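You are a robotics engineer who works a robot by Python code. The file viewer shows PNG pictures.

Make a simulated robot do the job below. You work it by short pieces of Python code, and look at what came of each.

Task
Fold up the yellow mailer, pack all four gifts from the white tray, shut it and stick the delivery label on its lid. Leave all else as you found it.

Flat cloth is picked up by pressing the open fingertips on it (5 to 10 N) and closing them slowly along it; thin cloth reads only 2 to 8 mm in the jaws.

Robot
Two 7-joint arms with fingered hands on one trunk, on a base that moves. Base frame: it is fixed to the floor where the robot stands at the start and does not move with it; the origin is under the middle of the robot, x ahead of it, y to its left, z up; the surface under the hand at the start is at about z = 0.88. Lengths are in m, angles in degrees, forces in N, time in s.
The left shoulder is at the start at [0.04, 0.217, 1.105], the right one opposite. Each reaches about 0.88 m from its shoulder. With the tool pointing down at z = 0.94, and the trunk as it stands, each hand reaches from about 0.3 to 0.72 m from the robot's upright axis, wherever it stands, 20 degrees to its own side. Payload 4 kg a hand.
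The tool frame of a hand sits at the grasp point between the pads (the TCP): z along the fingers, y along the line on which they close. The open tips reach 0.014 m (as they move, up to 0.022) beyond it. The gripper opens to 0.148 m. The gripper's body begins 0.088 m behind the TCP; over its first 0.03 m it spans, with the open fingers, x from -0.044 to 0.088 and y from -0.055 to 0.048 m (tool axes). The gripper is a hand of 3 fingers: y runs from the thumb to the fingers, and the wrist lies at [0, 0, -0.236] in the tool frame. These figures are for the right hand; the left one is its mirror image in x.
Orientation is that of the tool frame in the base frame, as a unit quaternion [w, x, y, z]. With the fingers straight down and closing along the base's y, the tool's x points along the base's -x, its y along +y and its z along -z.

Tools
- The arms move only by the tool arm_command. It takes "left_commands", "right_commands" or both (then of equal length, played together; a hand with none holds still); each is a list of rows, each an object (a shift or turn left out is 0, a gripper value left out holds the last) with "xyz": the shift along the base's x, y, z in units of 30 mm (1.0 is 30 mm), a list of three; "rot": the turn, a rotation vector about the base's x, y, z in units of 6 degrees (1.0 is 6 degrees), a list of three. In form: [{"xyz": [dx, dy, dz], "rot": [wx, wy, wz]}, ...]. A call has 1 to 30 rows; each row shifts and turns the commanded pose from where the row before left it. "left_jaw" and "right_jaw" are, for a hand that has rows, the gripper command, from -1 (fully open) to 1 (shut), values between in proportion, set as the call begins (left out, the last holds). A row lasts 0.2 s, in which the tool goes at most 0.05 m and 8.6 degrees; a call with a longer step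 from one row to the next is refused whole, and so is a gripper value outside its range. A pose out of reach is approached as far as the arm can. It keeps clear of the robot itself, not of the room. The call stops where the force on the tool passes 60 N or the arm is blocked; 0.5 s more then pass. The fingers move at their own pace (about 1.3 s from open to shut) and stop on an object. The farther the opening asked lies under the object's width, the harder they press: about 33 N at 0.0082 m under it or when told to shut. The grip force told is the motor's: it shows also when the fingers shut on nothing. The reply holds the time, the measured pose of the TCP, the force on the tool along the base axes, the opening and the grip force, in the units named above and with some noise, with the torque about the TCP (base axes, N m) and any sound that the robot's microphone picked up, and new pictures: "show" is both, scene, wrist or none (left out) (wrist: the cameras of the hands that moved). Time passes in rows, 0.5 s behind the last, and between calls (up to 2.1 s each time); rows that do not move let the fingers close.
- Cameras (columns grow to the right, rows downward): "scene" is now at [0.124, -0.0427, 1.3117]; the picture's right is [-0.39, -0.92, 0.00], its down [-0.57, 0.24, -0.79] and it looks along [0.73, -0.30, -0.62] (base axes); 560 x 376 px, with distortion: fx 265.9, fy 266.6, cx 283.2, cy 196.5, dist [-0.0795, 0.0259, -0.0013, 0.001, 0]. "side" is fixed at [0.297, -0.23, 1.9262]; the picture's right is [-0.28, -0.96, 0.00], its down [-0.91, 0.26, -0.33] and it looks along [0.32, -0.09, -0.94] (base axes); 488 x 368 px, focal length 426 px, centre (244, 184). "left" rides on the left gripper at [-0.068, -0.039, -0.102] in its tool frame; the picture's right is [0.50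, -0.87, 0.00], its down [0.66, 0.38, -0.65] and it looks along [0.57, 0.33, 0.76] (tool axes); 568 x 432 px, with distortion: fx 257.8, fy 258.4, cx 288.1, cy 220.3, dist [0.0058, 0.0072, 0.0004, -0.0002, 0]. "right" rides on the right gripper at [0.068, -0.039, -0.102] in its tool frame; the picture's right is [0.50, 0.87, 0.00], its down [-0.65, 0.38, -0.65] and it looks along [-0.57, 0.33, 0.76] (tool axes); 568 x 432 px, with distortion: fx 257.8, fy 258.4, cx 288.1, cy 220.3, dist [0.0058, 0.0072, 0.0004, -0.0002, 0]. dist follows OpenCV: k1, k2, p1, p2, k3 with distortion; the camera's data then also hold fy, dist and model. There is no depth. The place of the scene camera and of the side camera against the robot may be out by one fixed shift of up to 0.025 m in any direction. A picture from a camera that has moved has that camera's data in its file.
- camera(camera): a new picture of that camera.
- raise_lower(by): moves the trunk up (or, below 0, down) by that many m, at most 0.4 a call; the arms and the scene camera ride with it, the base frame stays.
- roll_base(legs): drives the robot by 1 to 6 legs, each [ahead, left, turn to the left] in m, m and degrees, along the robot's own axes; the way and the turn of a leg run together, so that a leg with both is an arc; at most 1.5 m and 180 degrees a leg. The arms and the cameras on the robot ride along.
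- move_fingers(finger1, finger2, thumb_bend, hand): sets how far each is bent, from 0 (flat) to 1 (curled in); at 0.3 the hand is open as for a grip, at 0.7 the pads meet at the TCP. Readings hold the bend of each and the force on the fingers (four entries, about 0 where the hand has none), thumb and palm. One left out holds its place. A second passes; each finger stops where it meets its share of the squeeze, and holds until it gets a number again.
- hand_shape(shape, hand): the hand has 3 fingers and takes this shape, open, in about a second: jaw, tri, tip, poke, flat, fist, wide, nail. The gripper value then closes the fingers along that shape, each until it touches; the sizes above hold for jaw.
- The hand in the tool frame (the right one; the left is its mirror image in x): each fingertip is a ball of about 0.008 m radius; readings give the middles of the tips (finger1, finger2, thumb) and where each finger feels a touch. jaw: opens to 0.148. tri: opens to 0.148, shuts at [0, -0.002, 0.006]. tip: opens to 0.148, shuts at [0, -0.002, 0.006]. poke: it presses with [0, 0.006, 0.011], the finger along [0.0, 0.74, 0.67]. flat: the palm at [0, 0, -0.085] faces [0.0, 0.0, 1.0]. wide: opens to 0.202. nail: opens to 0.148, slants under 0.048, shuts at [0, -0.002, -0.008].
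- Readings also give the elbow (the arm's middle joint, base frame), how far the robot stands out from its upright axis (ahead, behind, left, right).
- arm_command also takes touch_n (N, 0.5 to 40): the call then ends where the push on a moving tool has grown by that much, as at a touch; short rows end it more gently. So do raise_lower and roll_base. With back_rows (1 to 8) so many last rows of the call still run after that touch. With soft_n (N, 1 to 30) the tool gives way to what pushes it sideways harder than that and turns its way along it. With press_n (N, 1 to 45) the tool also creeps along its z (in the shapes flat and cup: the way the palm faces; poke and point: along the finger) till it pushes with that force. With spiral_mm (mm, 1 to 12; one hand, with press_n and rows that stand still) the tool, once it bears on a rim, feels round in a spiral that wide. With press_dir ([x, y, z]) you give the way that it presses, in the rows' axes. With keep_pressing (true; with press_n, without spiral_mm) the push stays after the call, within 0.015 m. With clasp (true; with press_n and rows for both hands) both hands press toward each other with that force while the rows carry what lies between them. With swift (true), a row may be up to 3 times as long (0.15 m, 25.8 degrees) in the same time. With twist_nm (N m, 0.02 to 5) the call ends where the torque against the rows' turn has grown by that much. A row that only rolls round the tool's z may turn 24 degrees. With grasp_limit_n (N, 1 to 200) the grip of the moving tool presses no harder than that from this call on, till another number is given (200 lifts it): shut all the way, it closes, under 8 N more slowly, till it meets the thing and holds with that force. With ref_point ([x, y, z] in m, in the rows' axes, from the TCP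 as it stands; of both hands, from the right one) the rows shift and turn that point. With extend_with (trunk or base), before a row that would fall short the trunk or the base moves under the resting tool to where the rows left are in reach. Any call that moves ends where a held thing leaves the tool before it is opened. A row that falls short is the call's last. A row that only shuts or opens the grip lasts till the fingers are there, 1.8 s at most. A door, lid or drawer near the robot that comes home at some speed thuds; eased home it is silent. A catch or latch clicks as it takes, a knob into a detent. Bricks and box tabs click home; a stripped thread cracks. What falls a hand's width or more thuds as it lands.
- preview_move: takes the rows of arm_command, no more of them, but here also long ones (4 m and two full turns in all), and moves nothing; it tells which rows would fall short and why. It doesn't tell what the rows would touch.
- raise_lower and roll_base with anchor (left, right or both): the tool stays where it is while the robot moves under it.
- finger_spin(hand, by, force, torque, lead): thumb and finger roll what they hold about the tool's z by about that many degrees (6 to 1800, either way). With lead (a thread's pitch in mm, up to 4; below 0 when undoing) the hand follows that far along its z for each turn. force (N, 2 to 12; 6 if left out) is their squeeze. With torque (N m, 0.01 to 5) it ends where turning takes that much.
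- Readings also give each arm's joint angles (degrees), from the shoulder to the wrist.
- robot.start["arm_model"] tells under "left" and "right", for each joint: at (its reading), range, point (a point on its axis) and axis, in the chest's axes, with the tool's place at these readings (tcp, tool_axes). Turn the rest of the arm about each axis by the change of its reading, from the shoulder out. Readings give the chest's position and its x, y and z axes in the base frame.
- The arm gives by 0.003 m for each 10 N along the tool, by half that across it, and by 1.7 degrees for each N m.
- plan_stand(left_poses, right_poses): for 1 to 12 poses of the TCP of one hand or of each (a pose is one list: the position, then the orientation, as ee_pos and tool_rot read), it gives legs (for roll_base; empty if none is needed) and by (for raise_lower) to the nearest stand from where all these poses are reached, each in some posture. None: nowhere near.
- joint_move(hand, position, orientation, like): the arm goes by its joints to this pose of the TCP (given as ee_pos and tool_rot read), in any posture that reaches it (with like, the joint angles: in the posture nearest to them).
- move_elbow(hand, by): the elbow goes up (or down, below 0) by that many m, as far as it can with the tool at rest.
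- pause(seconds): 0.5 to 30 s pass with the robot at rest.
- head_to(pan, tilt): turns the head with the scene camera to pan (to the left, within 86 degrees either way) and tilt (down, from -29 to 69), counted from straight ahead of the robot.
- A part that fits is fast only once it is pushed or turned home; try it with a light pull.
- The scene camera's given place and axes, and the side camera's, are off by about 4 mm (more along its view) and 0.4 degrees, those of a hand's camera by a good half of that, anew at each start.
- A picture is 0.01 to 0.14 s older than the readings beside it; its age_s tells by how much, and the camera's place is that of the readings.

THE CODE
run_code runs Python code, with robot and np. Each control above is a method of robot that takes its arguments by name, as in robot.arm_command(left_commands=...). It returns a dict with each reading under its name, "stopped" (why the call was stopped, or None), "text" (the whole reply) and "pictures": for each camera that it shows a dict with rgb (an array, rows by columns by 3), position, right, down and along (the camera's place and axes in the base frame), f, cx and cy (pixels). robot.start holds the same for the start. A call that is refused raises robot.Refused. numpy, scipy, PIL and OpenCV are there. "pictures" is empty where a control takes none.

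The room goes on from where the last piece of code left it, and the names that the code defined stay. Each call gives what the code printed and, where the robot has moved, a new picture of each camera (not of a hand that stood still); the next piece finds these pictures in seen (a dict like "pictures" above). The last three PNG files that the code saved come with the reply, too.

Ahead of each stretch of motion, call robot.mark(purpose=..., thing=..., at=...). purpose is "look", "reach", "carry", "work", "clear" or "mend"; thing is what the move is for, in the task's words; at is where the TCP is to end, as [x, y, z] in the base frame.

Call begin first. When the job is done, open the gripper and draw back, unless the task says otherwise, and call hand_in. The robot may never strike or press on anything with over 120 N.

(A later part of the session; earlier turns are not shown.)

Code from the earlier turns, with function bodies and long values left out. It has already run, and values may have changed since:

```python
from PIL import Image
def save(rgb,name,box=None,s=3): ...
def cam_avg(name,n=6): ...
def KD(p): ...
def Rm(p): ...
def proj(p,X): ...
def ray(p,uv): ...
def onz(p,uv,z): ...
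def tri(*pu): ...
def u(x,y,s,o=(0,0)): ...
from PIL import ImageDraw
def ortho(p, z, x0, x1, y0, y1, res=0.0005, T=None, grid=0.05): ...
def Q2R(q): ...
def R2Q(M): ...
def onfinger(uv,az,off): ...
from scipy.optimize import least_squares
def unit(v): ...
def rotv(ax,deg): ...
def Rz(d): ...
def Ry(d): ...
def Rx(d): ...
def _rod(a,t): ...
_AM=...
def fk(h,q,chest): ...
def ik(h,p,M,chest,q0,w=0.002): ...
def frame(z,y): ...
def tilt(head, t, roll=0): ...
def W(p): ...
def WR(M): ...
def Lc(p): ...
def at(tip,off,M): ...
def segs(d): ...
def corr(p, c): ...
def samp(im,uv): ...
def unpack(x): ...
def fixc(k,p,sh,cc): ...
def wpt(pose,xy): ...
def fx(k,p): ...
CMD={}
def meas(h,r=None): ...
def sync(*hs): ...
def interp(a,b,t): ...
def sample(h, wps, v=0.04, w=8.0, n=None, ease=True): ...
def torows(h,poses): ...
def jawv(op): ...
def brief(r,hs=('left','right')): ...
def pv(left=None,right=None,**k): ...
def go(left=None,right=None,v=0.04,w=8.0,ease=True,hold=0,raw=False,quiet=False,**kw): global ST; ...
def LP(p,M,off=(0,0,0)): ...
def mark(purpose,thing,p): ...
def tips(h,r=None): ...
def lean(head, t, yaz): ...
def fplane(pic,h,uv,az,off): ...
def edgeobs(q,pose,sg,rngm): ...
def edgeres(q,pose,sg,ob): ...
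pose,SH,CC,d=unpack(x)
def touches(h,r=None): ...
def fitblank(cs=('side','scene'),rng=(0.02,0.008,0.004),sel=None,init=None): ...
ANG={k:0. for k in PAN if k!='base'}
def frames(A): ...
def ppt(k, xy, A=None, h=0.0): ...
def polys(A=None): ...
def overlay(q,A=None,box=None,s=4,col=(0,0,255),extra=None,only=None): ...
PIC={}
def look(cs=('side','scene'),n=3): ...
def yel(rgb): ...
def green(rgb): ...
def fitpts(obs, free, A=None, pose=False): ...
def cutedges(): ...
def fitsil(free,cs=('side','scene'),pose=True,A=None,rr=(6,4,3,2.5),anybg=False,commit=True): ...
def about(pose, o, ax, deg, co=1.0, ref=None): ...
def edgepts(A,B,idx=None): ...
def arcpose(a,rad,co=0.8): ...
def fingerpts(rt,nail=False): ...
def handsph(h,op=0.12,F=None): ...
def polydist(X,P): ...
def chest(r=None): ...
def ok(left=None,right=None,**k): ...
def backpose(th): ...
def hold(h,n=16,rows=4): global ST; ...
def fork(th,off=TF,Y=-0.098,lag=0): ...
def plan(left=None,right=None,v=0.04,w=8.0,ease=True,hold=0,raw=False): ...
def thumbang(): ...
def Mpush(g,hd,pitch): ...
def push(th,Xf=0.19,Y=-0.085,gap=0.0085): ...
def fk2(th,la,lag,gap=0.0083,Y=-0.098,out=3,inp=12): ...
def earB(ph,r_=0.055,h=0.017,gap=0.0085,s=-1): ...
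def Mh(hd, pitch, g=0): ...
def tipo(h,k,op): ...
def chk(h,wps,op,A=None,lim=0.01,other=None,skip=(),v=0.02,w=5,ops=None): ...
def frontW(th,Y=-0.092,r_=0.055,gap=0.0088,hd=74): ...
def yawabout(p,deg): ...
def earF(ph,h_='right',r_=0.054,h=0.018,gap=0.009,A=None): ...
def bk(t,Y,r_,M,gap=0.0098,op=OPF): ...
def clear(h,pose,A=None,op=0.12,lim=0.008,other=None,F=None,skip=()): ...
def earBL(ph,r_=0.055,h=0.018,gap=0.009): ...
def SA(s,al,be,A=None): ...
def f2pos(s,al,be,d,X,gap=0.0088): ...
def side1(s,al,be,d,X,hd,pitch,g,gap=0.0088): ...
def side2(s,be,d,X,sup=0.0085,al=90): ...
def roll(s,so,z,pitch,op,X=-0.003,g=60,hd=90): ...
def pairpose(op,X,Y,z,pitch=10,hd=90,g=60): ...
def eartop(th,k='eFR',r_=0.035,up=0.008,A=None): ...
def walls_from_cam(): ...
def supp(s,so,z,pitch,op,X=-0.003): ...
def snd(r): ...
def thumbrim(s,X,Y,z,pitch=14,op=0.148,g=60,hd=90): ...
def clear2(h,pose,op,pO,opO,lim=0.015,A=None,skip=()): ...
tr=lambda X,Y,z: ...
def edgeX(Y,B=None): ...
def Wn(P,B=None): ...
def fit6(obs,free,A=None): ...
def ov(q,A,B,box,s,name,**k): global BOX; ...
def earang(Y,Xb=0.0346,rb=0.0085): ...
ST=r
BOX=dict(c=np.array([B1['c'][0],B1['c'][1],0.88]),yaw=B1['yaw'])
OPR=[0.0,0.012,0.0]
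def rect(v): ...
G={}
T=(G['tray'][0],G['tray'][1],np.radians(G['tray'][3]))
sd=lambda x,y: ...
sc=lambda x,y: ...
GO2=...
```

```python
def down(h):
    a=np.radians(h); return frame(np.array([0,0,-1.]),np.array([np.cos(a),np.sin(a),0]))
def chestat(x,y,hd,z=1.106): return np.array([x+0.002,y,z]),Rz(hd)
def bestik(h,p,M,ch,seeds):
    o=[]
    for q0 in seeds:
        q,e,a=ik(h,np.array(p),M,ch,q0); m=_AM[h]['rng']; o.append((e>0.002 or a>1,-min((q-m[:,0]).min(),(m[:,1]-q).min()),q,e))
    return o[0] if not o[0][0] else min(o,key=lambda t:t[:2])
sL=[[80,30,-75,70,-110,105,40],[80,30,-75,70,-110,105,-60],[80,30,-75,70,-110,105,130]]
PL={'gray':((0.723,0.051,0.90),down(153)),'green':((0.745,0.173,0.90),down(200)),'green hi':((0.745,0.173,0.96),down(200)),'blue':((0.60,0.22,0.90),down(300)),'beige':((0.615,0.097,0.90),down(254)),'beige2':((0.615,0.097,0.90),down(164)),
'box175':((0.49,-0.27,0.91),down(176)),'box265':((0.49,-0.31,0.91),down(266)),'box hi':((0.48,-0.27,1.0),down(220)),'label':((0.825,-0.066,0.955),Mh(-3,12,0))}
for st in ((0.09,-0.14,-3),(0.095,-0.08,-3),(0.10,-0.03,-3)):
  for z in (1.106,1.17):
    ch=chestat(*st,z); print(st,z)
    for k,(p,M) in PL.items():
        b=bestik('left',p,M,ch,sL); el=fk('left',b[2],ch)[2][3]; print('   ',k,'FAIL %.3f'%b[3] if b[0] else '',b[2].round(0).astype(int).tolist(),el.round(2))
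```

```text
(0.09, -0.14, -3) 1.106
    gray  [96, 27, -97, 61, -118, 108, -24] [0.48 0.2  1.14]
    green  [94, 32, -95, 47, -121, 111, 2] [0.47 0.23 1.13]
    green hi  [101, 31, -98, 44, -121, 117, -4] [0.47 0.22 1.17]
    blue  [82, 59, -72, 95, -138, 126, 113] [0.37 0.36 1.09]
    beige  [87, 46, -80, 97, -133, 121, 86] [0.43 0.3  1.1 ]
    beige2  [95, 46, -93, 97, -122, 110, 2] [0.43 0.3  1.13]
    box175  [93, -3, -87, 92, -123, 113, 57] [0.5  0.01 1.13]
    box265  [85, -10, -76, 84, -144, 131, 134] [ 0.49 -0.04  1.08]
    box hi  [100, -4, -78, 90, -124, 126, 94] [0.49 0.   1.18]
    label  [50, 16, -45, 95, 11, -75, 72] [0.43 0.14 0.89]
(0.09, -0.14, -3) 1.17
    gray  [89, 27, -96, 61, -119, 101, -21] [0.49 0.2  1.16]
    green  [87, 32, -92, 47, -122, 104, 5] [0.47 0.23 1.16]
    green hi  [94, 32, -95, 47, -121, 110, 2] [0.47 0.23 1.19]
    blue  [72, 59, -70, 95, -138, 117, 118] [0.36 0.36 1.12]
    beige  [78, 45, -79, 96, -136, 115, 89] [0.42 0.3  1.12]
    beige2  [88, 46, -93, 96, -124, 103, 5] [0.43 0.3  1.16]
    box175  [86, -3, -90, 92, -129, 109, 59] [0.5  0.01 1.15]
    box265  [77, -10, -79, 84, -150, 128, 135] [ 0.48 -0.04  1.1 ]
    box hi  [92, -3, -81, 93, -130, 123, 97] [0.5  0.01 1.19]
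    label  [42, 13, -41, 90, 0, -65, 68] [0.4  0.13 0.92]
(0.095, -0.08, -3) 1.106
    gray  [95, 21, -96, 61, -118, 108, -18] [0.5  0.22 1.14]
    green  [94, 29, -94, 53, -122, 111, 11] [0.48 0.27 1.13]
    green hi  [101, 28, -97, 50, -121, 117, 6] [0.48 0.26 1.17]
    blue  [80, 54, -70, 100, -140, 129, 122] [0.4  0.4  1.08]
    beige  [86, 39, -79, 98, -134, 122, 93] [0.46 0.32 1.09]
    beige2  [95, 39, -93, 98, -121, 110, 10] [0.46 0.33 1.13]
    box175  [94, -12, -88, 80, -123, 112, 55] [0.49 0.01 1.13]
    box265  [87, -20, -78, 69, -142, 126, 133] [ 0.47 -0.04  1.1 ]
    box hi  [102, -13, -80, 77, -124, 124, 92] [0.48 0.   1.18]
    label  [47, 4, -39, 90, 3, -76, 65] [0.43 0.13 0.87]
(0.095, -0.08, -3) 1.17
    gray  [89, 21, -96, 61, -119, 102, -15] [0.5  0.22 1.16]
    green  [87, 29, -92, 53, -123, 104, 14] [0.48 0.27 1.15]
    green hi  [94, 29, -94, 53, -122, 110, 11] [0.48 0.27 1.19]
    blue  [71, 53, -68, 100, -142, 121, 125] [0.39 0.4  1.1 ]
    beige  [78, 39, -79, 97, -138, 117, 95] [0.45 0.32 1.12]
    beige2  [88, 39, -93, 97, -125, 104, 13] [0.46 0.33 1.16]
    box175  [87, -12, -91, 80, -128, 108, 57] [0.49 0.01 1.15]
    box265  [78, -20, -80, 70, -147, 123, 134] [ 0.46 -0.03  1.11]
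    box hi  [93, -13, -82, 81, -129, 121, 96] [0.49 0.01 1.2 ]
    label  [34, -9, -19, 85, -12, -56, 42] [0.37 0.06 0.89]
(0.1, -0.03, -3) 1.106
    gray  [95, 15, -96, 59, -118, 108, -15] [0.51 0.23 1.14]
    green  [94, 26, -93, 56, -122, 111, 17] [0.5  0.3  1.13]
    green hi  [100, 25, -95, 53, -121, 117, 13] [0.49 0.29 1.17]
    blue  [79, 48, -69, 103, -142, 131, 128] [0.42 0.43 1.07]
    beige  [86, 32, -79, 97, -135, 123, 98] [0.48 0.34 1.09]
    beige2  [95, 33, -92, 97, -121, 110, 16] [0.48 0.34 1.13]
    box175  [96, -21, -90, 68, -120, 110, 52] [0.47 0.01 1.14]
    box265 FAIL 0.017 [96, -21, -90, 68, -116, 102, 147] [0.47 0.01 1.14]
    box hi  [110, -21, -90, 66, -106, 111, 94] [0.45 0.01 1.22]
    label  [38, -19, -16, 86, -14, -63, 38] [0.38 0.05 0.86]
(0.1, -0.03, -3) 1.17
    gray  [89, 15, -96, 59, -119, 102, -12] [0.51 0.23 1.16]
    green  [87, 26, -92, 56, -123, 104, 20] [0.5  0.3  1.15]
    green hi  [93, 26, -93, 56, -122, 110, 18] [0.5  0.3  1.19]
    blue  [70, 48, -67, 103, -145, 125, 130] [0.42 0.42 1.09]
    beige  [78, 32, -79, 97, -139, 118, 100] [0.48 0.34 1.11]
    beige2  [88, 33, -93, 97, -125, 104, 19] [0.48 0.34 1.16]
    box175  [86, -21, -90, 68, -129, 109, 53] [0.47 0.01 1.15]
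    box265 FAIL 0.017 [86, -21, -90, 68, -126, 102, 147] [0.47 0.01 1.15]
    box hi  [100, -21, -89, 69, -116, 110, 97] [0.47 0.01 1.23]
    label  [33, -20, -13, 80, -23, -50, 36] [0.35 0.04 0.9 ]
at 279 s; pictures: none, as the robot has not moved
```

```python
STAND=np.array([0.09,-0.14,-3.0]); b0=np.array(ST['robot x, y, heading'])
def predrive(p):
    Rr=Rz(b0[2]-STAND[2]); return (np.r_[b0[:2],0]+Rr@(p[0]-np.r_[STAND[:2],0]),Rr@p[1])
def gpose(k,h,off,z):
    # hand over gift k: tool y at world heading h, TCP off metres along it from the gift's middle
    M=down(h); return (np.array([G[k][0],G[k][1],z])+M[:,1]*off,M)
hB=180+G['beige'][3]; preB=gpose('beige',hB,0.027,1.0); Lpre=predrive(preB); print(Lpre[0])
Bend=dict(c=np.array([0.495,-0.275,0.88]),yaw=-4.0); B0=dict(BOX)
def carried(p,t):
    Rr=Rz((Bend['yaw']-B0['yaw'])*t); c=B0['c']+(Bend['c']-B0['c'])*t; return (c+Rr@(p[0]-B0['c']),Rr@p[1])
pm=meas('left'); ML=CMD['left'][1]
l1=(pm[0]+[-0.006,0.008,0.03],ML)
l2=(pm[0]+[-0.02,0.10,0.055],interp((pm[0],ML),Lpre,0.18)[1])
l3=(np.array([0.385,-0.12,1.06]),interp((pm[0],ML),Lpre,0.6)[1])
LL=sample('left',[l1,l2,l3,Lpre],v=0.035,w=7.5); n=len(LL); pR=CMD['right']
ts=np.clip((np.arange(n)-3)/(n-5),0,1); ts=ts*ts*(3-2*ts); RR=[carried(pR,t) for t in ts]
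for i in range(n):
    BOX=dict(c=B0['c']+(Bend['c']-B0['c'])*ts[i],yaw=B0['yaw']+(Bend['yaw']-B0['yaw'])*ts[i]); print(i,clear2('left',LL[i],0.148,RR[i],OPR,0.02,ANG))
BOX=B0
ok(left=LL,right=RR,raw=True)
```

```text
[ 0.4315 -0.0066  1.    ]
0 {'thd-eFR': 16, 'thT-eFR': 13, 'thd-outR': 14, 'thT-outR': 10, 'thd-rimR': 10, 'thT-rimR': 8, 'thd-innR': 10, 'thT-innR': 8, 'thd-other f2p': 18}
1 {'thT-other palm': 21}
2 {'thT-other palm': 40}
3 {'thT-other palm': 68}
4 {'f2T-other wrist': 93}
5 {'f2T-other wrist': 114}
6 {'f2T-other wrist': 137}
7 {'f2T-other wrist': 162}
8 {'f2T-other wrist': 188}
9 {'f2T-other wrist': 213}
10 {'f2d-other wrist': 235}
11 {'f2T-other palm': 254}
12 {'f2T-other palm': 272}
13 {'wrist-other wrist': 288}
14 {'wrist-other wrist': 286}
preview 15 rows: every row is in reach
left fingertips at the last pose, as now bent (base frame): [[0.41, 0.071, 0.991], [0.375, -0.067, 0.989], [0.507, -0.027, 0.988]]
right fingertips at the last pose, as now bent (base frame): [[0.486, -0.398, 0.906], [0.491, -0.379, 0.909], [0.495, -0.399, 0.905]]
at 279 s; pictures: scene, side
```

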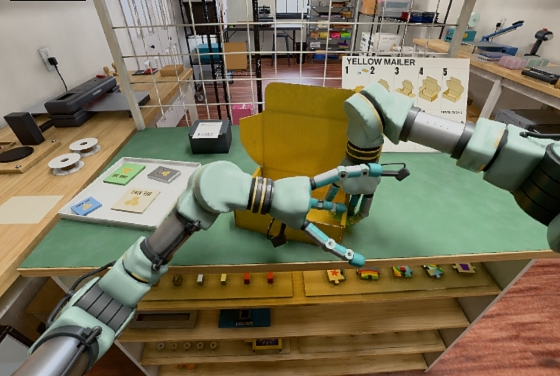

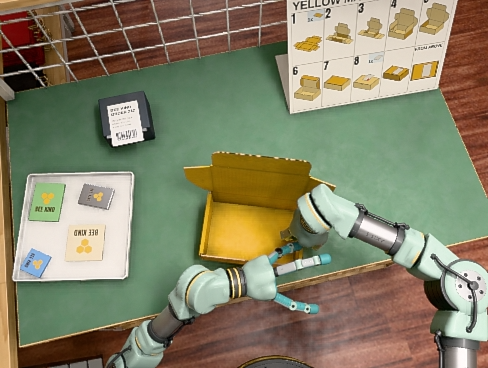

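```python
mark('carry','yellow mailer (set it square on the table)',RR[-1][0])
r=go(left=LL,right=RR,raw=True)
if not r['stopped']: BOX=dict(Bend)
look(('side','scene'),3)
if not r['stopped']: fitsil(['lid','dustR','dustL'],rr=(6,4,3,2.5))
print(BOX,Lc(tips('right')).round(4),touches('right'))
overlay(PIC['side'],None,(150,140,370,290),5).save('a.png'); overlay(PIC['scene'],None,(180,80,440,280),4).save('b.png')
```

```text
t 283.2 stopped: None
  left L [-0.1927  0.2326  0.115 ] err [ 1.1 -0.9 -5. ] 4.0deg F [-1.0, -0.4, -0.4] ff [0.0, 0.1, 0.0, 0.1, 0.0, 0.0] op 0.1472 q [106, 48, -90, 101, -122, 126, 1]
  right L [ 0.0165 -0.1028  0.0312] err [-1.  -0.1  0.1] 0.3deg F [0.6, 0.1, 0.3] ff [0.0, 13.1, 0.0, 0.0, 2.7, 0.1] op 0.0023 q [95, 21, -91, 74, -122, 112, 29]
  > right_touch: [-, [-0.0154, 0.0071, 0.0019], [-0.007, -0.0118, -0.0125]]
  > left joints allow a turn about the tool's z of: [180.0, -200.0]
  > right joints allow a turn about the tool's z of: [160.0, -200.0]
{'lid': '-4.9±0.2', 'dustR': '9.8±1.4', 'dustL': '-1.5±35.0', 'dx': '11.2±0.4', 'dy': '1.9±0.2', 'dyaw': '-2.2±0.2'} [('side', 150), ('scene', 170)] rms 1.00
{'c': array([ 0.5062, -0.2731,  0.88  ]), 'yaw': np.float64(-6.2134345595260285)} [[-0.0075 -0.1244  0.0264]
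 [-0.0013 -0.104   0.0295]
 [ 0.0005 -0.1256  0.0255]] [(1, [-0.0026, -0.109, 0.0296], [0.0052, 0.0002, -0.0002]), (2, [0.0142, -0.1214, 0.0437], [-0.0072, -0.0124, -0.0182])]
at 283 s; pictures: scene, right, left, side, a.png, b.png
```

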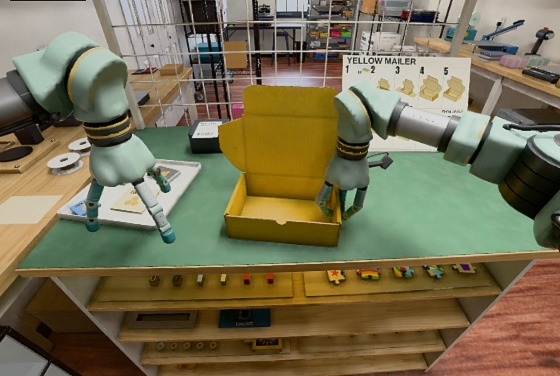

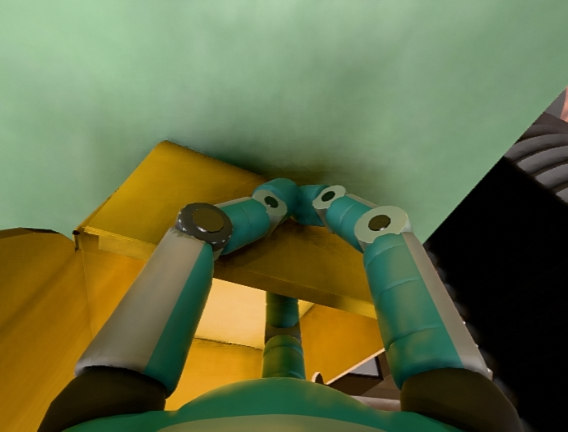

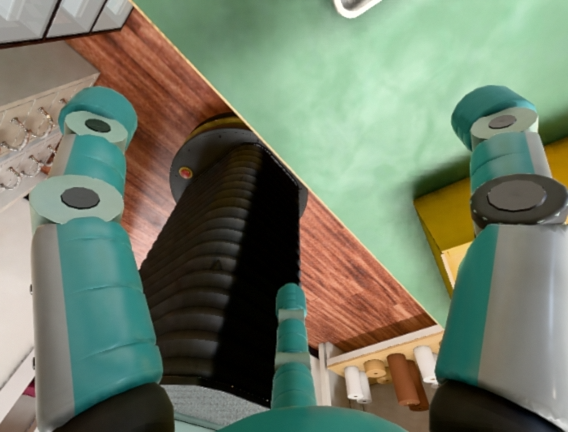

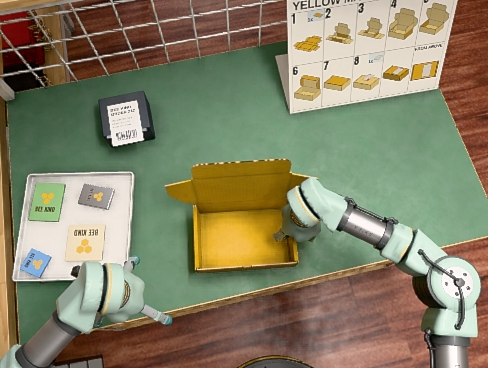

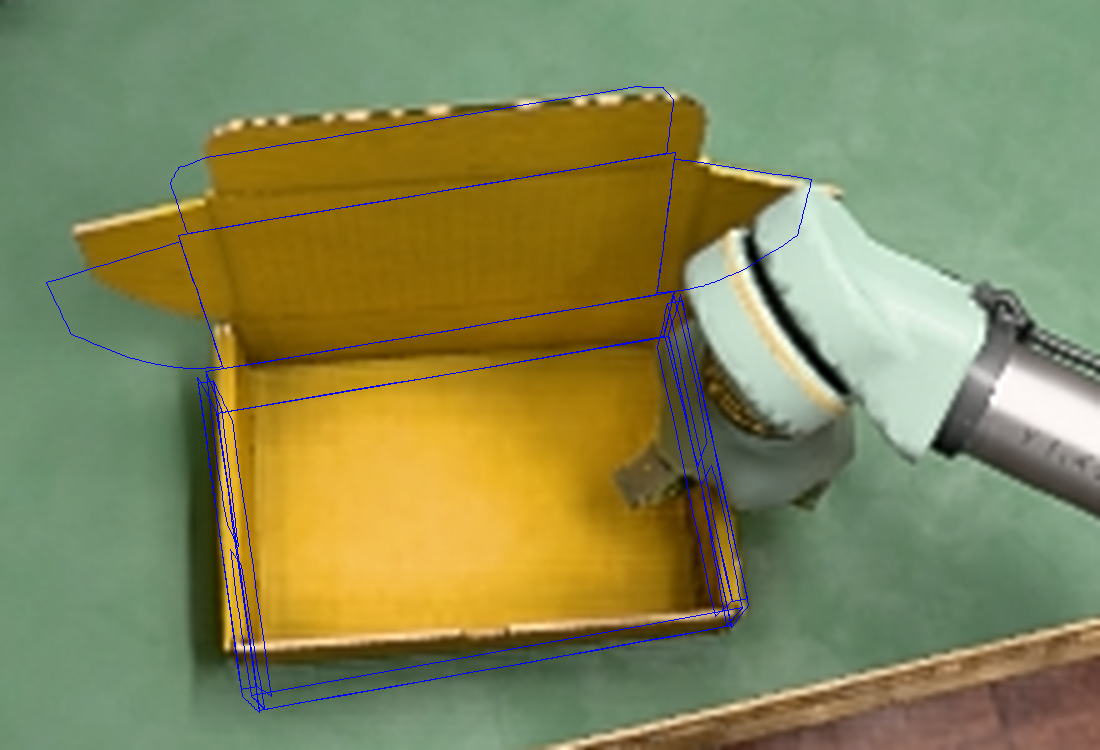

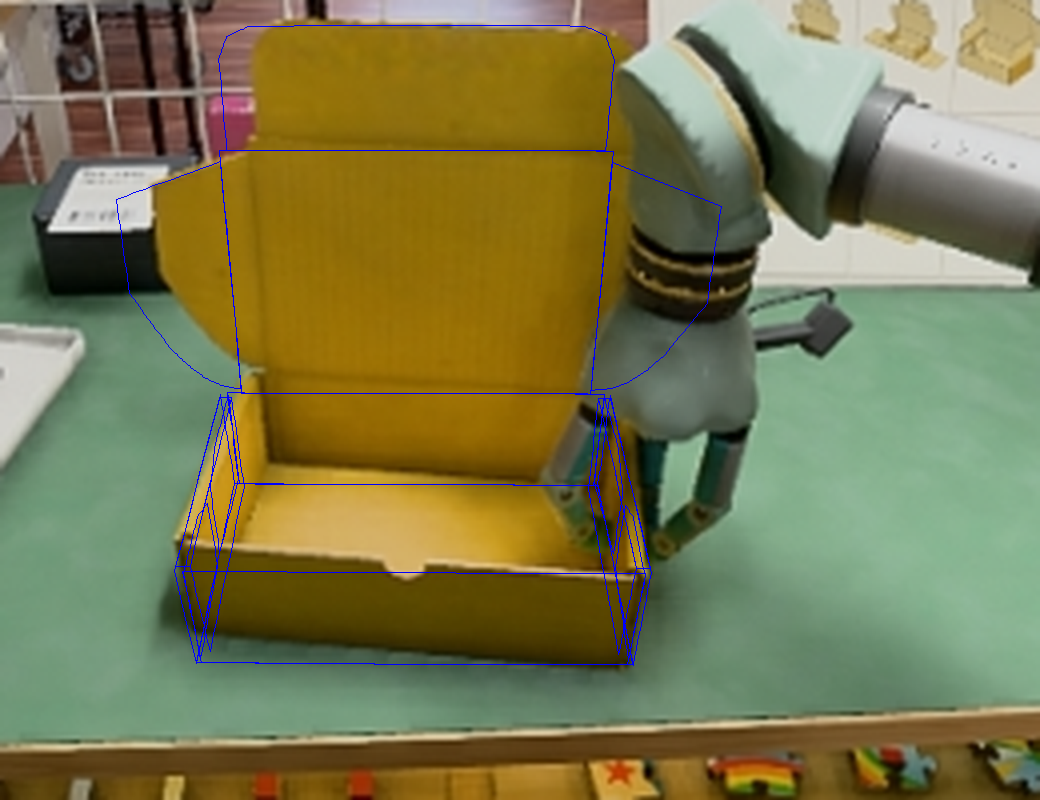

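```python
sync('left')
sd=lambda x,y:np.array([150+x/5-0.5,140+y/5-0.5]); sc=lambda x,y:np.array([180+x/4-0.5,80+y/4-0.5])
ANG.update(dustL=3.5,dustR=4,lid=-4)
obs=[('side','lid',(0.2853,0.1038),sd(208,195)),('side','lid',(0.2853,-0.1038),sd(706,157)),('side','dustL',(0.2589,0.1632),sd(74,231)),('side','dustR',(0.2589,-0.1632),sd(842,190)),('side','front',(-0.1418,0.1122),sd(232,648)),('side','front',(-0.1418,-0.1122),sd(737,607)),
('scene','lid',(0.2853,0.1038),sc(251,138)),('scene','dustL',(0.2589,0.1632),sc(155,182)),('scene','front',(-0.1418,0.1122),sc(183,541)),('scene','front',(-0.1418,-0.1122),sc(640,578)),('scene','base',(-0.0737,0.115),sc(195,627)),('scene','base',(-0.0737,-0.115),sc(631,665))]
A1,B1=fit6(obs,['lid'])
BOX=dict(c=np.array([B1['c'][0],B1['c'][1],0.88]),yaw=B1['yaw']); fitsil(['lid','dustR','dustL'],rr=(4,3,2.5)); print(BOX)
pR=CMD['right']
s1=(pR[0]+[0,0,0.03],pR[1]); s2=(pR[0]+[-0.01,-0.005,0.085],pR[1])
Rstand=LP((-0.02,-0.22,0.14),Mh(90,55,60)); Rpre=predrive(Rstand); print(Rpre[0])
chk('right',[s1,s2,Rpre],0.05,ANG,lim=0.012); ok(right=[s1,s2,Rpre])
```

```text
{'lid': -3.1, 'dx': 9.5, 'dy': -5.2, 'dz': 0.3, 'dyaw': -6.1, 'roll': 0.0, 'pitch': 0.2} res [-0.1, -0.8, 0.8, 0.3, 0.1, 0.8, 0.4, -0.9, 1.0, -0.3, -0.5, 1.0, 0.0, -0.1, -1.5, 0.3, 0.3, -0.5, -0.6, -0.9, 0.6, 0.7, -1.4, 0.4]
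{'lid': '-3.8±0.1', 'dustR': '0.7±2.3', 'dustL': '-4.1±0.9', 'dx': '-2.4±0.2', 'dy': '1.5±0.2', 'dyaw': '0.5±0.1'} [('side', 235), ('scene', 194)] rms 0.86
{'c': array([ 0.5133, -0.2768,  0.88  ]), 'yaw': np.float64(-11.808263525354374)}
[ 0.2672 -0.5932  1.02  ]
right 19 steps; near: {'thm-eBR': (4, 0), 'thd-eBR': (4, 0), 'thT-eBR': (4, 0), 'thm-outR': (2, 0), 'thd-outR': (2, 0), 'thT-outR': (2, 0), 'thm-rimR': (2, 0), 'thd-rimR': (3, 1), 'f2d-innR': (7, 1), 'f2T-innR': (6, 1), 'thm-innR': (9, 0), 'thd-innR': (9, 0), 'thT-innR': (9, 0), 'f2d-rimR': (7, 1), 'f2T-rimR': (7, 1), 'thT-rimR': (4, 1)}
preview 11 rows: every row is in reach
right fingertips at the last pose, as now bent (base frame): [[0.26, -0.587, 1.018], [0.275, -0.578, 1.03], [0.267, -0.591, 1.015]]
at 283 s; pictures: scene, side
```

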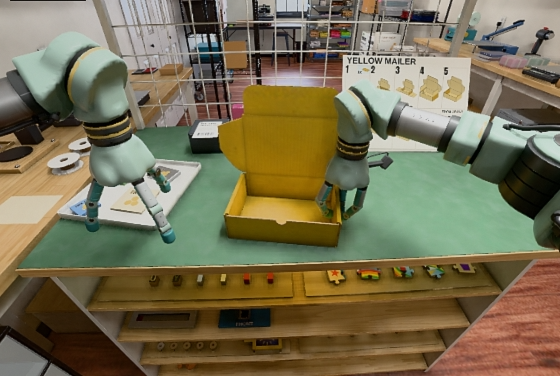

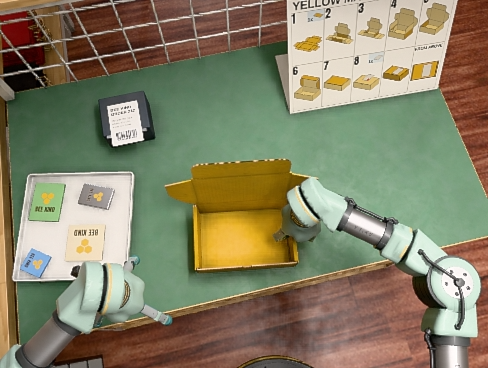

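```python
oy=WR(np.eye(3))[:,1]
s0=(pR[0]-0.007*oy+[0,0,0.003],pR[1]); s1=(pR[0]-0.009*oy+[0,0,0.03],pR[1]); s2=(pR[0]-0.012*oy+[-0.01,0,0.085],pR[1])
c=CMD['right']; CMD['right']=s0; RR=[s0]+sample('right',[s1,s2,Rpre],v=0.035,w=7); CMD['right']=c
ok(right=RR,raw=True); mark('clear','yellow mailer',Rpre[0])
r=go(right=RR,raw=True,right_jaw=jawv(0.064))
look(('side','scene'),3); fitsil(['lid','dustR','dustL'],rr=(4,3,2.5)); print(BOX,snd(r))
overlay(PIC['side'],None,(150,140,370,290),5).save('a.png'); save(PIC['scene']['rgb'],'b.png',(200,150,380,260),6)
```

```text
preview 13 rows: every row is in reach
right fingertips at the last pose, as now bent (base frame): [[0.26, -0.587, 1.018], [0.275, -0.578, 1.03], [0.267, -0.591, 1.015]]
t 287.0 stopped: None
  left L [-0.1337  0.2449  0.1153] err [-0.1 -2.2  0.3] 0.1deg F [0.1, -0.2, -0.4] ff [0.0, 0.1, 0.0, 0.1, 0.0, 0.1] op 0.1472 q [106, 48, -90, 100, -122, 126, 1]
  right L [-0.1771 -0.3628  0.1391] err [-1.5 -2.5 -0.9] 0.3deg F [-0.1, 0.7, -0.2] ff [0.0, 0.0, 0.1, 0.0, 0.1, 0.1] op 0.0632 q [85, 82, -63, 113, -89, 104, 42]
  > right joints allow a turn about the tool's z of: [130.0, -210.0]
{'lid': '-3.2±0.1', 'dustR': '0.7±0.9', 'dustL': '4.6±0.9', 'dx': '-6.1±0.3', 'dy': '-5.8±0.2', 'dyaw': '2.3±0.2'} [('side', 267), ('scene', 195)] rms 0.96
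{'c': array([ 0.5072, -0.2826,  0.88  ]), 'yaw': np.float64(-9.466285845642233)} []
at 287 s; pictures: scene, right, side, a.png, b.png
```

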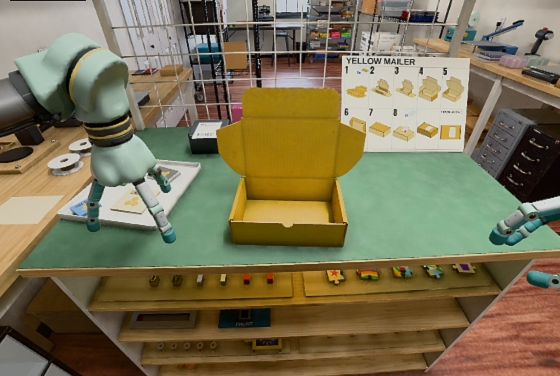

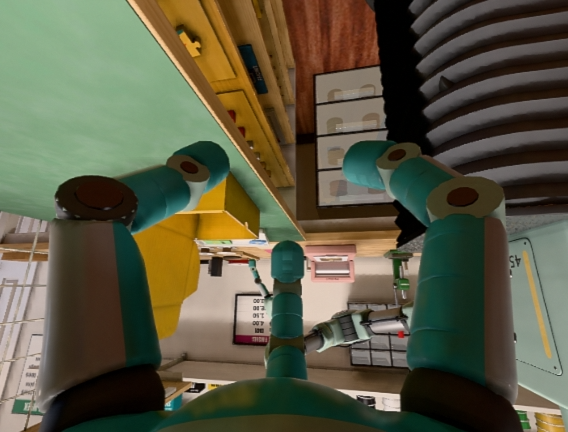

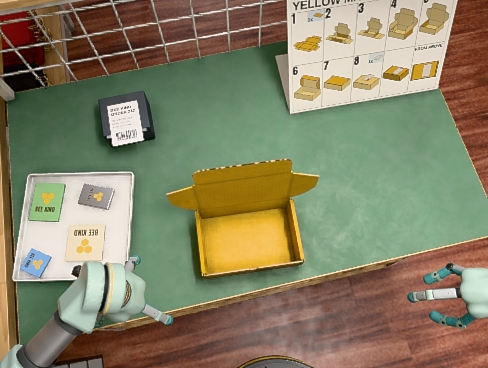

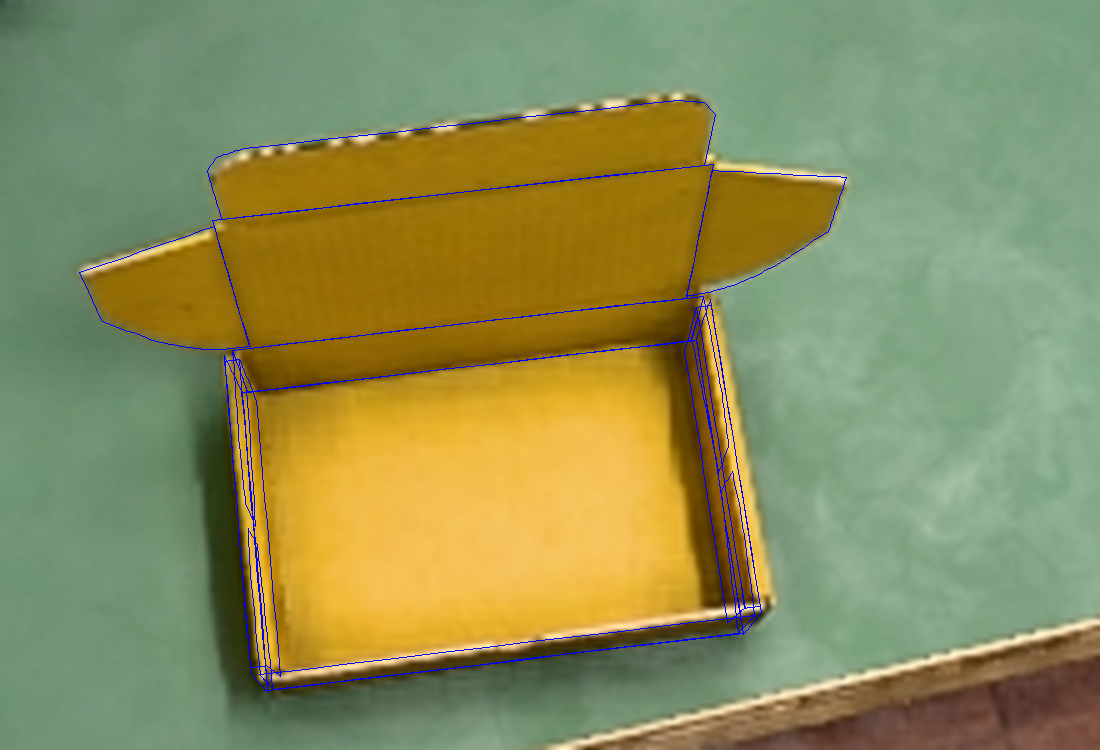

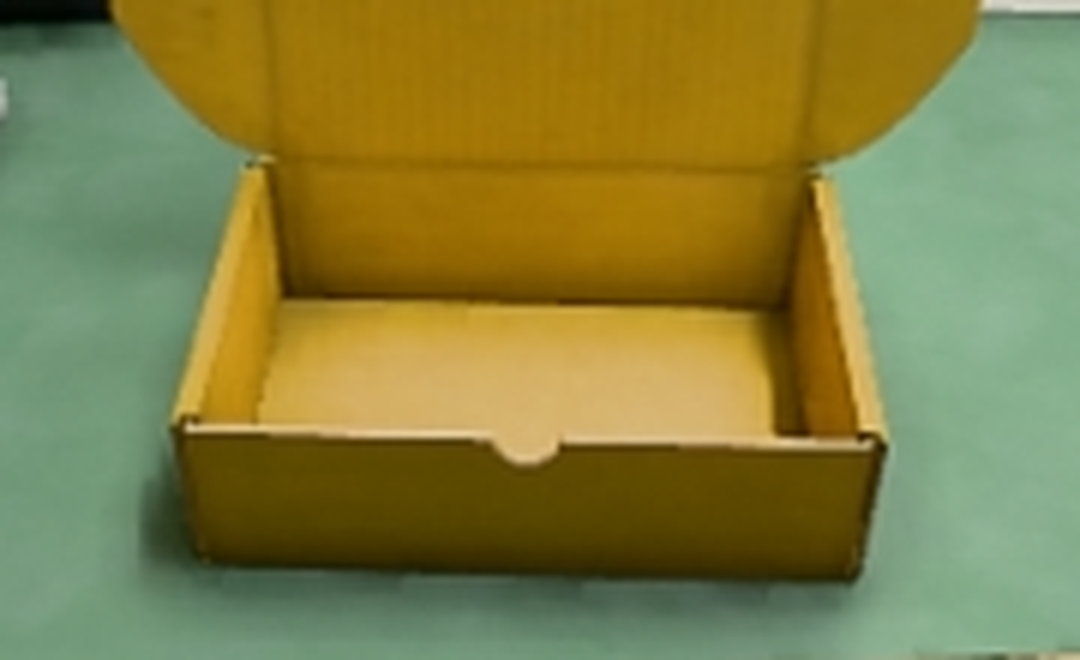

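```python
print(ST['left_elbow'],ST['right_elbow'])
mark('reach','beige gift in the white tray',preB[0])
r=robot.roll_base(legs=[[0.160,0.103,2.3]]); ST=r; sync(); brief(r); print(r['robot x, y, heading'],meas('left')[0],meas('right')[0],chest())
look(('side','scene','left'),3)
def ovr(q,polysW,box,s,name,pts=None):
    im=Image.fromarray(np.asarray(q['rgb']).clip(0,255).astype(np.uint8)); box=box or (0,0,im.width,im.height)
    im=im.crop(box).resize((int((box[2]-box[0])*s),int((box[3]-box[1])*s)),Image.LANCZOS); d=ImageDraw.Draw(im)
    for P in polysW:
        for a,b in zip(P,np.roll(P,-1,0)):
            uv=proj(q,np.linspace(a,b,10)); 
            if np.abs(uv).max()<2000: d.line([tuple(u) for u in (uv+0.5-box[:2])*s],fill=(255,0,0),width=1)
    if pts is not None:
        for x_,y_ in (proj(q,np.array(pts))+0.5-box[:2])*s: d.ellipse([x_-3,y_-3,x_+3,y_+3],outline=(0,0,255))
    im.save(name)
ovr(PIC['left'],[rect(G[k]) for k in ('green','gray','beige','blue','tray')],None,2,'a.png',tips('left'))
ovr(PIC['scene'],[rect(G[k]) for k in ('green','gray','beige','blue','tray','label')],None,2,'b.png',tips('left'))
```

```text
[0.2657, 0.2057, 1.1797] [-0.0175, -0.8139, 1.1152]
t 289.3 stopped: None
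  left L [0.0176 0.3929 0.1167] err [0. 0. 0.] 0.0deg F [0.0, -0.4, -0.8] ff [0.0, 0.1, 0.0, 0.0, 0.1, 0.1] op 0.1472 q [106, 48, -90, 100, -122, 126, 1]
  right L [-0.0254 -0.2141  0.1392] err [0. 0. 0.] 0.0deg F [0.5, 0.4, -0.7] ff [0.0, 0.1, 0.0, 0.0, 0.1, 0.0] op 0.0633 q [85, 82, -63, 113, -89, 104, 42]
[0.0897, -0.1395, -3.3] [0.5892 0.102  0.9967] [ 0.4469 -0.4896  1.0192] (array([ 0.0922, -0.141 ,  1.1076]), array([[ 0.9984,  0.0571,  0.0031],
       [-0.0571,  0.9984, -0.0011],
       [-0.0031,  0.001 ,  1.    ]]))
at 289 s; pictures: scene, right, left, side, a.png, b.png
```

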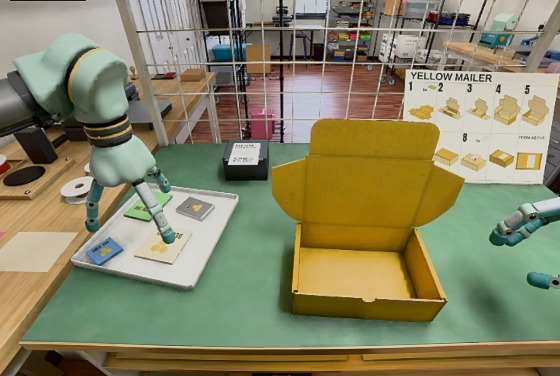

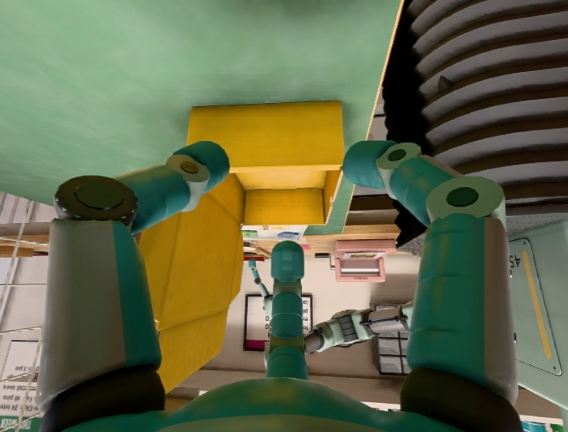

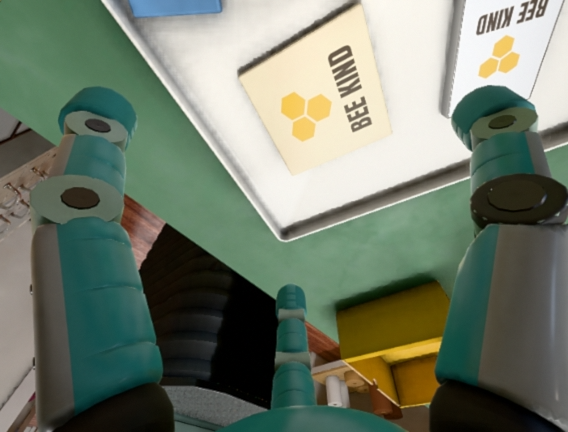

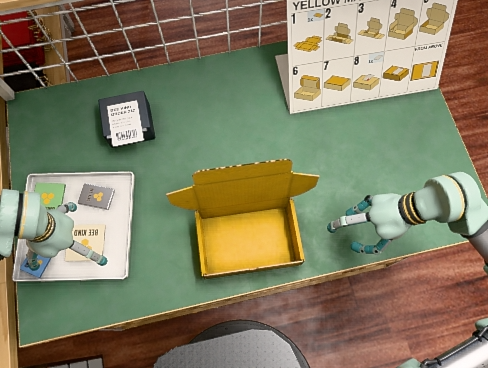

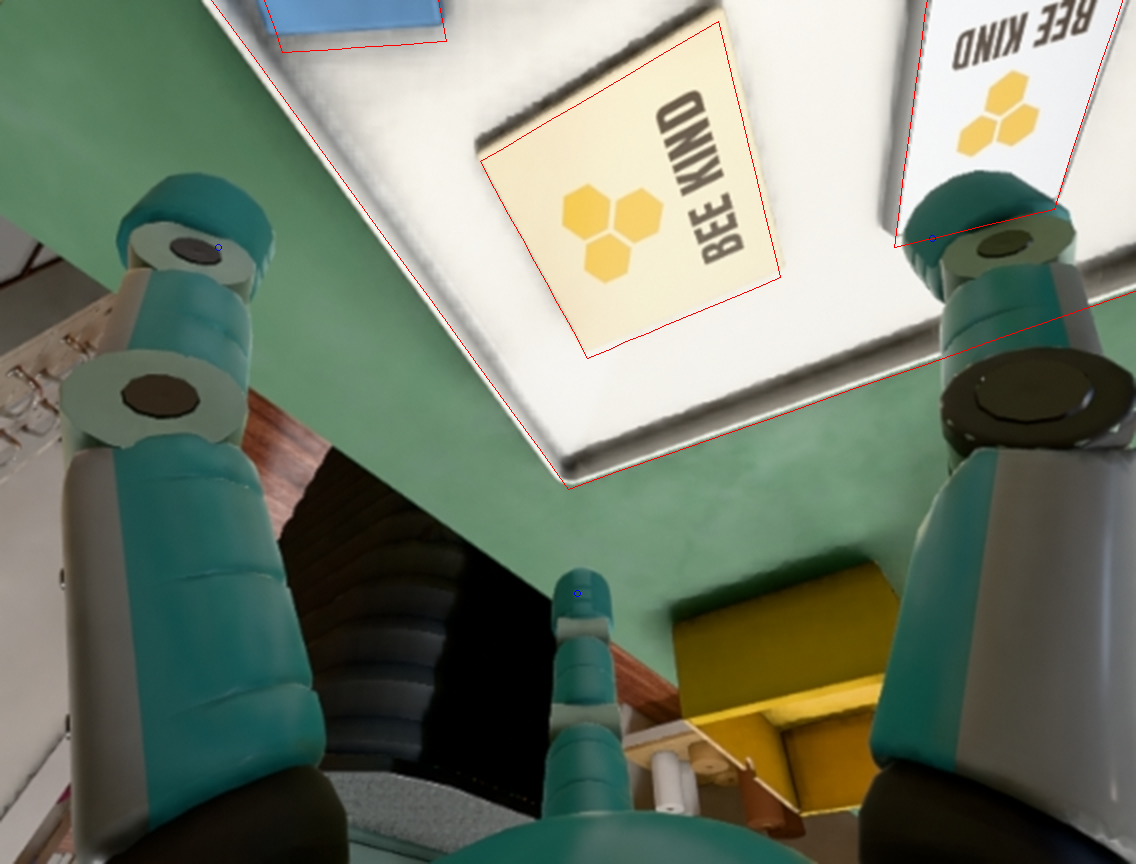

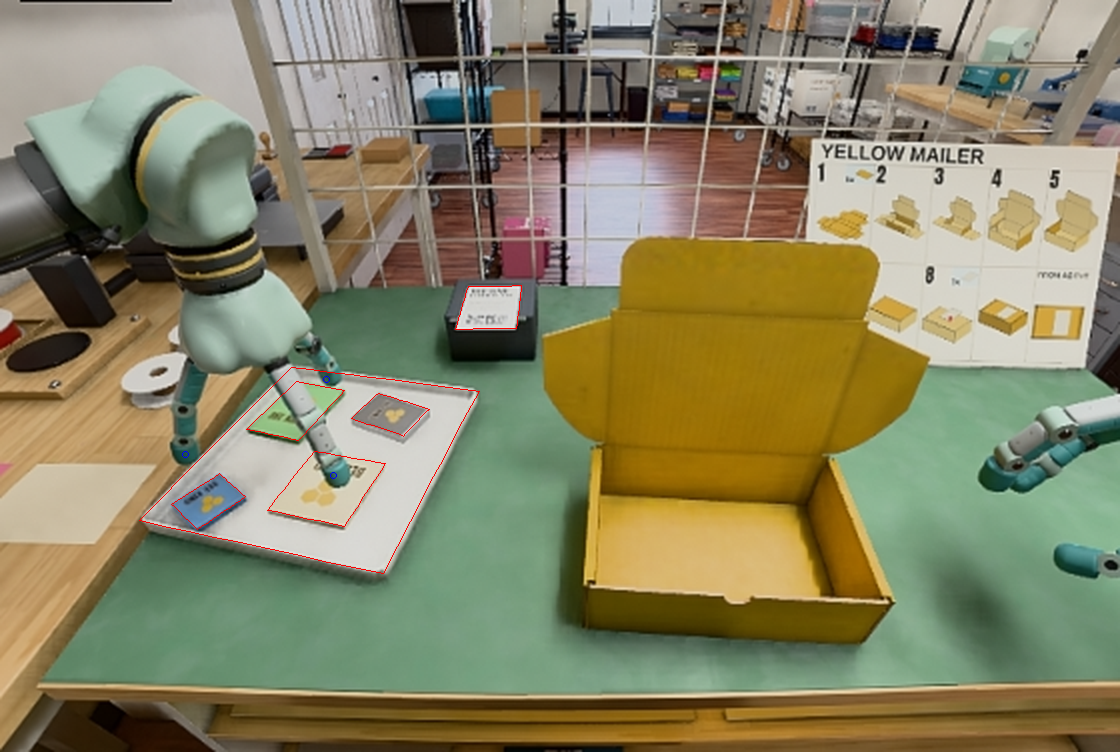

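```python
print(SH,CC)
def edgefit(P,q,rr=8,n=14,skip=()):
    # strongest colour step across each edge of polygon P (world) in picture q -> rows (edge, t, u, v, nx, ny)
    ob=[]; c=proj(q,P.mean(0)[None])[0]; ts=np.linspace(-rr,rr,int(8*rr)+1)
    for i,(a,b) in enumerate(zip(P,np.roll(P,-1,0))):
        if i in skip: continue
        for t in np.linspace(0.1,0.9,n):
            u=proj(q,(a+t*(b-a))[None])[0]; d=proj(q,(a+(t+0.01)*(b-a))[None])[0]-u; d/=np.linalg.norm(d); nn=np.array([-d[1],d[0]]); nn*=np.sign(nn@(u-c))
            uv=u+np.outer(ts,nn)
            if uv.min()<1 or uv[:,0].max()>q['rgb'].shape[1]-2 or uv[:,1].max()>q['rgb'].shape[0]-2: continue
            col=samp(q['rgb'],uv); e=np.linalg.norm(col-col[:3].mean(0),axis=1); top=e.max()
            if top<18: continue
            j0=np.argmax(e>min(14,0.4*top)); j1=min(j0+10,len(e)-1); lev=0.5*e[j0:j1+1].max(); j=np.argmax(e>lev)
            if j>0: ob.append((i,t,*(uv[j-1]+(uv[j]-uv[j-1])*(lev-e[j-1])/(e[j]-e[j-1])),*nn))
    return np.array(ob)
def fitrect(k,qs,free=(0,1,3),rr=8,skip=()):
    v=G[k].copy(); free=list(free)
    for r_ in (rr,rr*0.6):
        obs=[(q,edgefit(rect(v),q,r_*(1 if q['f']<300 and q['rgb'].shape[0]==432 else 0.4),skip=skip)) for q in qs]
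        def f(x):
            w=v.copy(); w[free]=x; P=rect(w); o=[]
            for q,ob in obs:
                if len(ob)==0: continue
                i=ob[:,0].astype(int); X=P[i]+ob[:,1:2]*(P[(i+1)%4]-P[i]); o.append(((proj(q,X)-ob[:,2:4])*ob[:,4:6]).sum(1))
            return np.concatenate(o)
        s=least_squares(f,v[free],loss='soft_l1',f_scale=0.4,x_scale=[1 if i==3 else 0.001 for i in free]); v[free]=s.x
    print(k,v.round(4),'d',((v-G[k])*[1000,1000,1000,1,1000,1000]).round(1),[np.bincount(ob[:,0].astype(int),minlength=4).tolist() if len(ob) else 0 for q,ob in obs],'med %.2f'%np.median(np.abs(s.fun))); return v
v=fitrect('beige',[PIC['left']]); v=fitrect('beige',[PIC['left']],free=(0,1,2,3)); v2=fitrect('beige',[PIC['left']],free=(0,1,3,4,5))
ovr(PIC['left'],[rect(v)],(220,0,410,190),5,'a.png')
```

```text
[ 0.0127  0.0109 -0.0057] {'side': array([-0.0002,  0.0015,  0.0049, -0.0021, -0.0015,  0.0007]), 'scene': array([-0.0015,  0.0006, -0.0042, -0.0063, -0.0009,  0.0024]), 'right': array([ 0.0001,  0.    ,  0.0007,  0.0003, -0.0029, -0.0007]), 'left': array([-0.0001, -0.0014,  0.0023,  0.0008,  0.0002,  0.0006])}
beige [  0.6176   0.0994   0.8898 -15.5419   0.0874   0.0897] d [2.2 2.1 0.  0.  0.  0. ] [[14, 14, 14, 14]] med 0.31
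beige [  0.6175   0.0996   0.8909 -15.5391   0.0874   0.0897] d [2.2 2.3 1.1 0.  0.  0. ] [[14, 14, 14, 14]] med 0.40
beige [  0.6173   0.0995   0.8898 -15.5233   0.0885   0.0896] d [ 2.   2.1  0.   0.   1.1 -0.1] [[14, 14, 14, 14]] med 0.13
at 289 s; pictures: a.png
```

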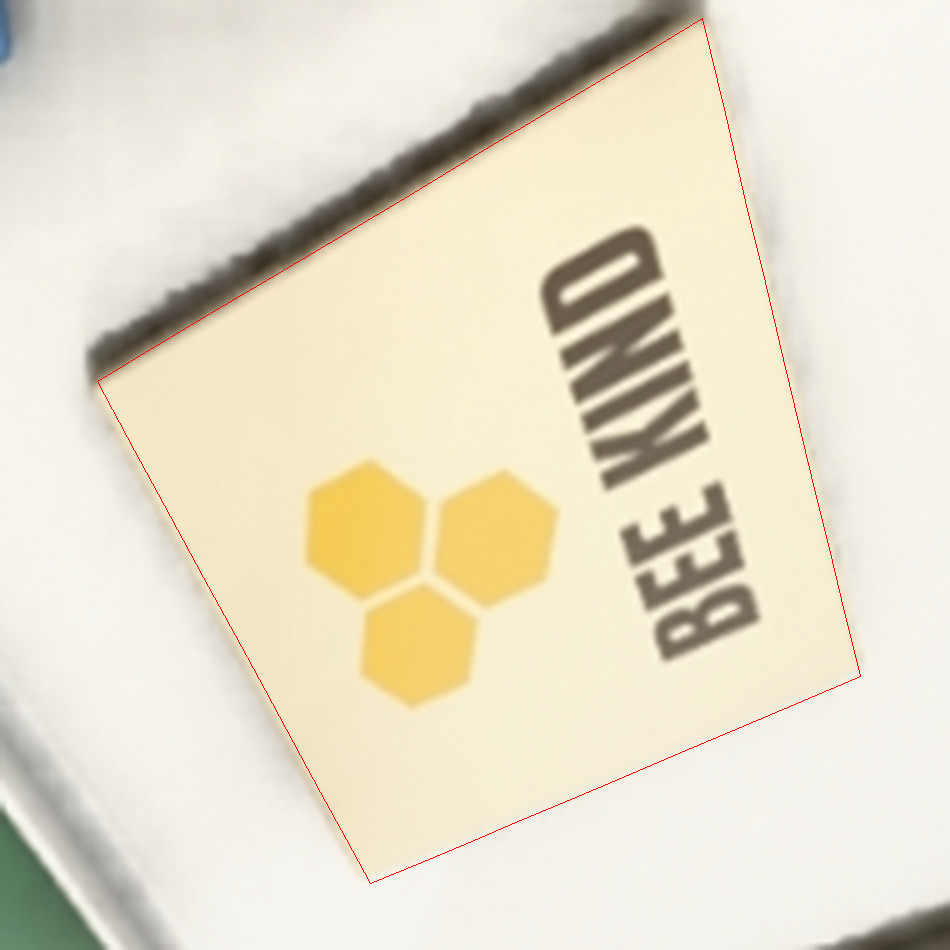

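```python
G0={k:v.copy() for k,v in G.items()}
G['beige']=np.array([0.6168,0.099,0.8898,-15.53,0.0885,0.0893])
def gp(k,h,off,z,tx=0,lat=0):
    M=down(h); return (np.array([G[k][0],G[k][1],z])+M[:,1]*off+M[:,0]*lat,M@Rx(tx))
hB=180+G['beige'][3]; p=gp('beige',hB,0.027,0.909,-1.3)
ok(left=[p]); mark('reach','beige gift in the white tray',p[0]-[0,0,0.01])
r=go(left=[p],v=0.03,hold=1)
look(('side','scene','left'),3)
v=fitrect('beige',[PIC['left']],skip=(1,))
def ing(k,P,v=None):
    v=G[k] if v is None else v; return ((np.array(P)-[v[0],v[1],0])@Rz(v[3])).round(4)
print(ing('beige',tips('left'),v))
ovr(PIC['left'],[rect(v)],None,2,'a.png',tips('left')); ovr(PIC['scene'],[rect(v)],(60,170,250,300),5,'b.png',tips('left'))
```

```text
preview 4 rows: every row is in reach
left fingertips at the last pose, as now bent (base frame): [[0.571, 0.187, 0.903], [0.533, 0.05, 0.904], [0.67, 0.086, 0.9]]
t 291.3 stopped: None
  left L [0.0185 0.3983 0.028 ] err [ 0.2  1.  -1. ] 0.1deg F [0.1, 0.0, 0.4] ff [0.0, 0.0, 0.0, 0.1, 0.1, 0.1] op 0.1472 q [95, 50, -90, 103, -124, 115, 2]
  right L [-0.0247 -0.2144  0.1381] err [ 0.7 -0.4 -1.1] 0.2deg F [-0.4, 0.2, 0.1] ff [0.1, 0.0, 0.0, 0.1, 0.1, 0.0] op 0.0633 q [85, 82, -63, 113, -89, 104, 42]
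  > left joints allow a turn about the tool's z of: [180.0, -190.0]
beige [  0.6175   0.0981   0.8898 -15.4872   0.0885   0.0893] d [ 0.7 -0.9  0.   0.   0.   0. ] [[14, 0, 14, 14]] med 1.09
[[-0.0691  0.0719  0.9035]
 [-0.0684 -0.0695  0.9035]
 [ 0.0543  0.0022  0.9002]]
at 291 s; pictures: scene, left, side, a.png, b.png
```

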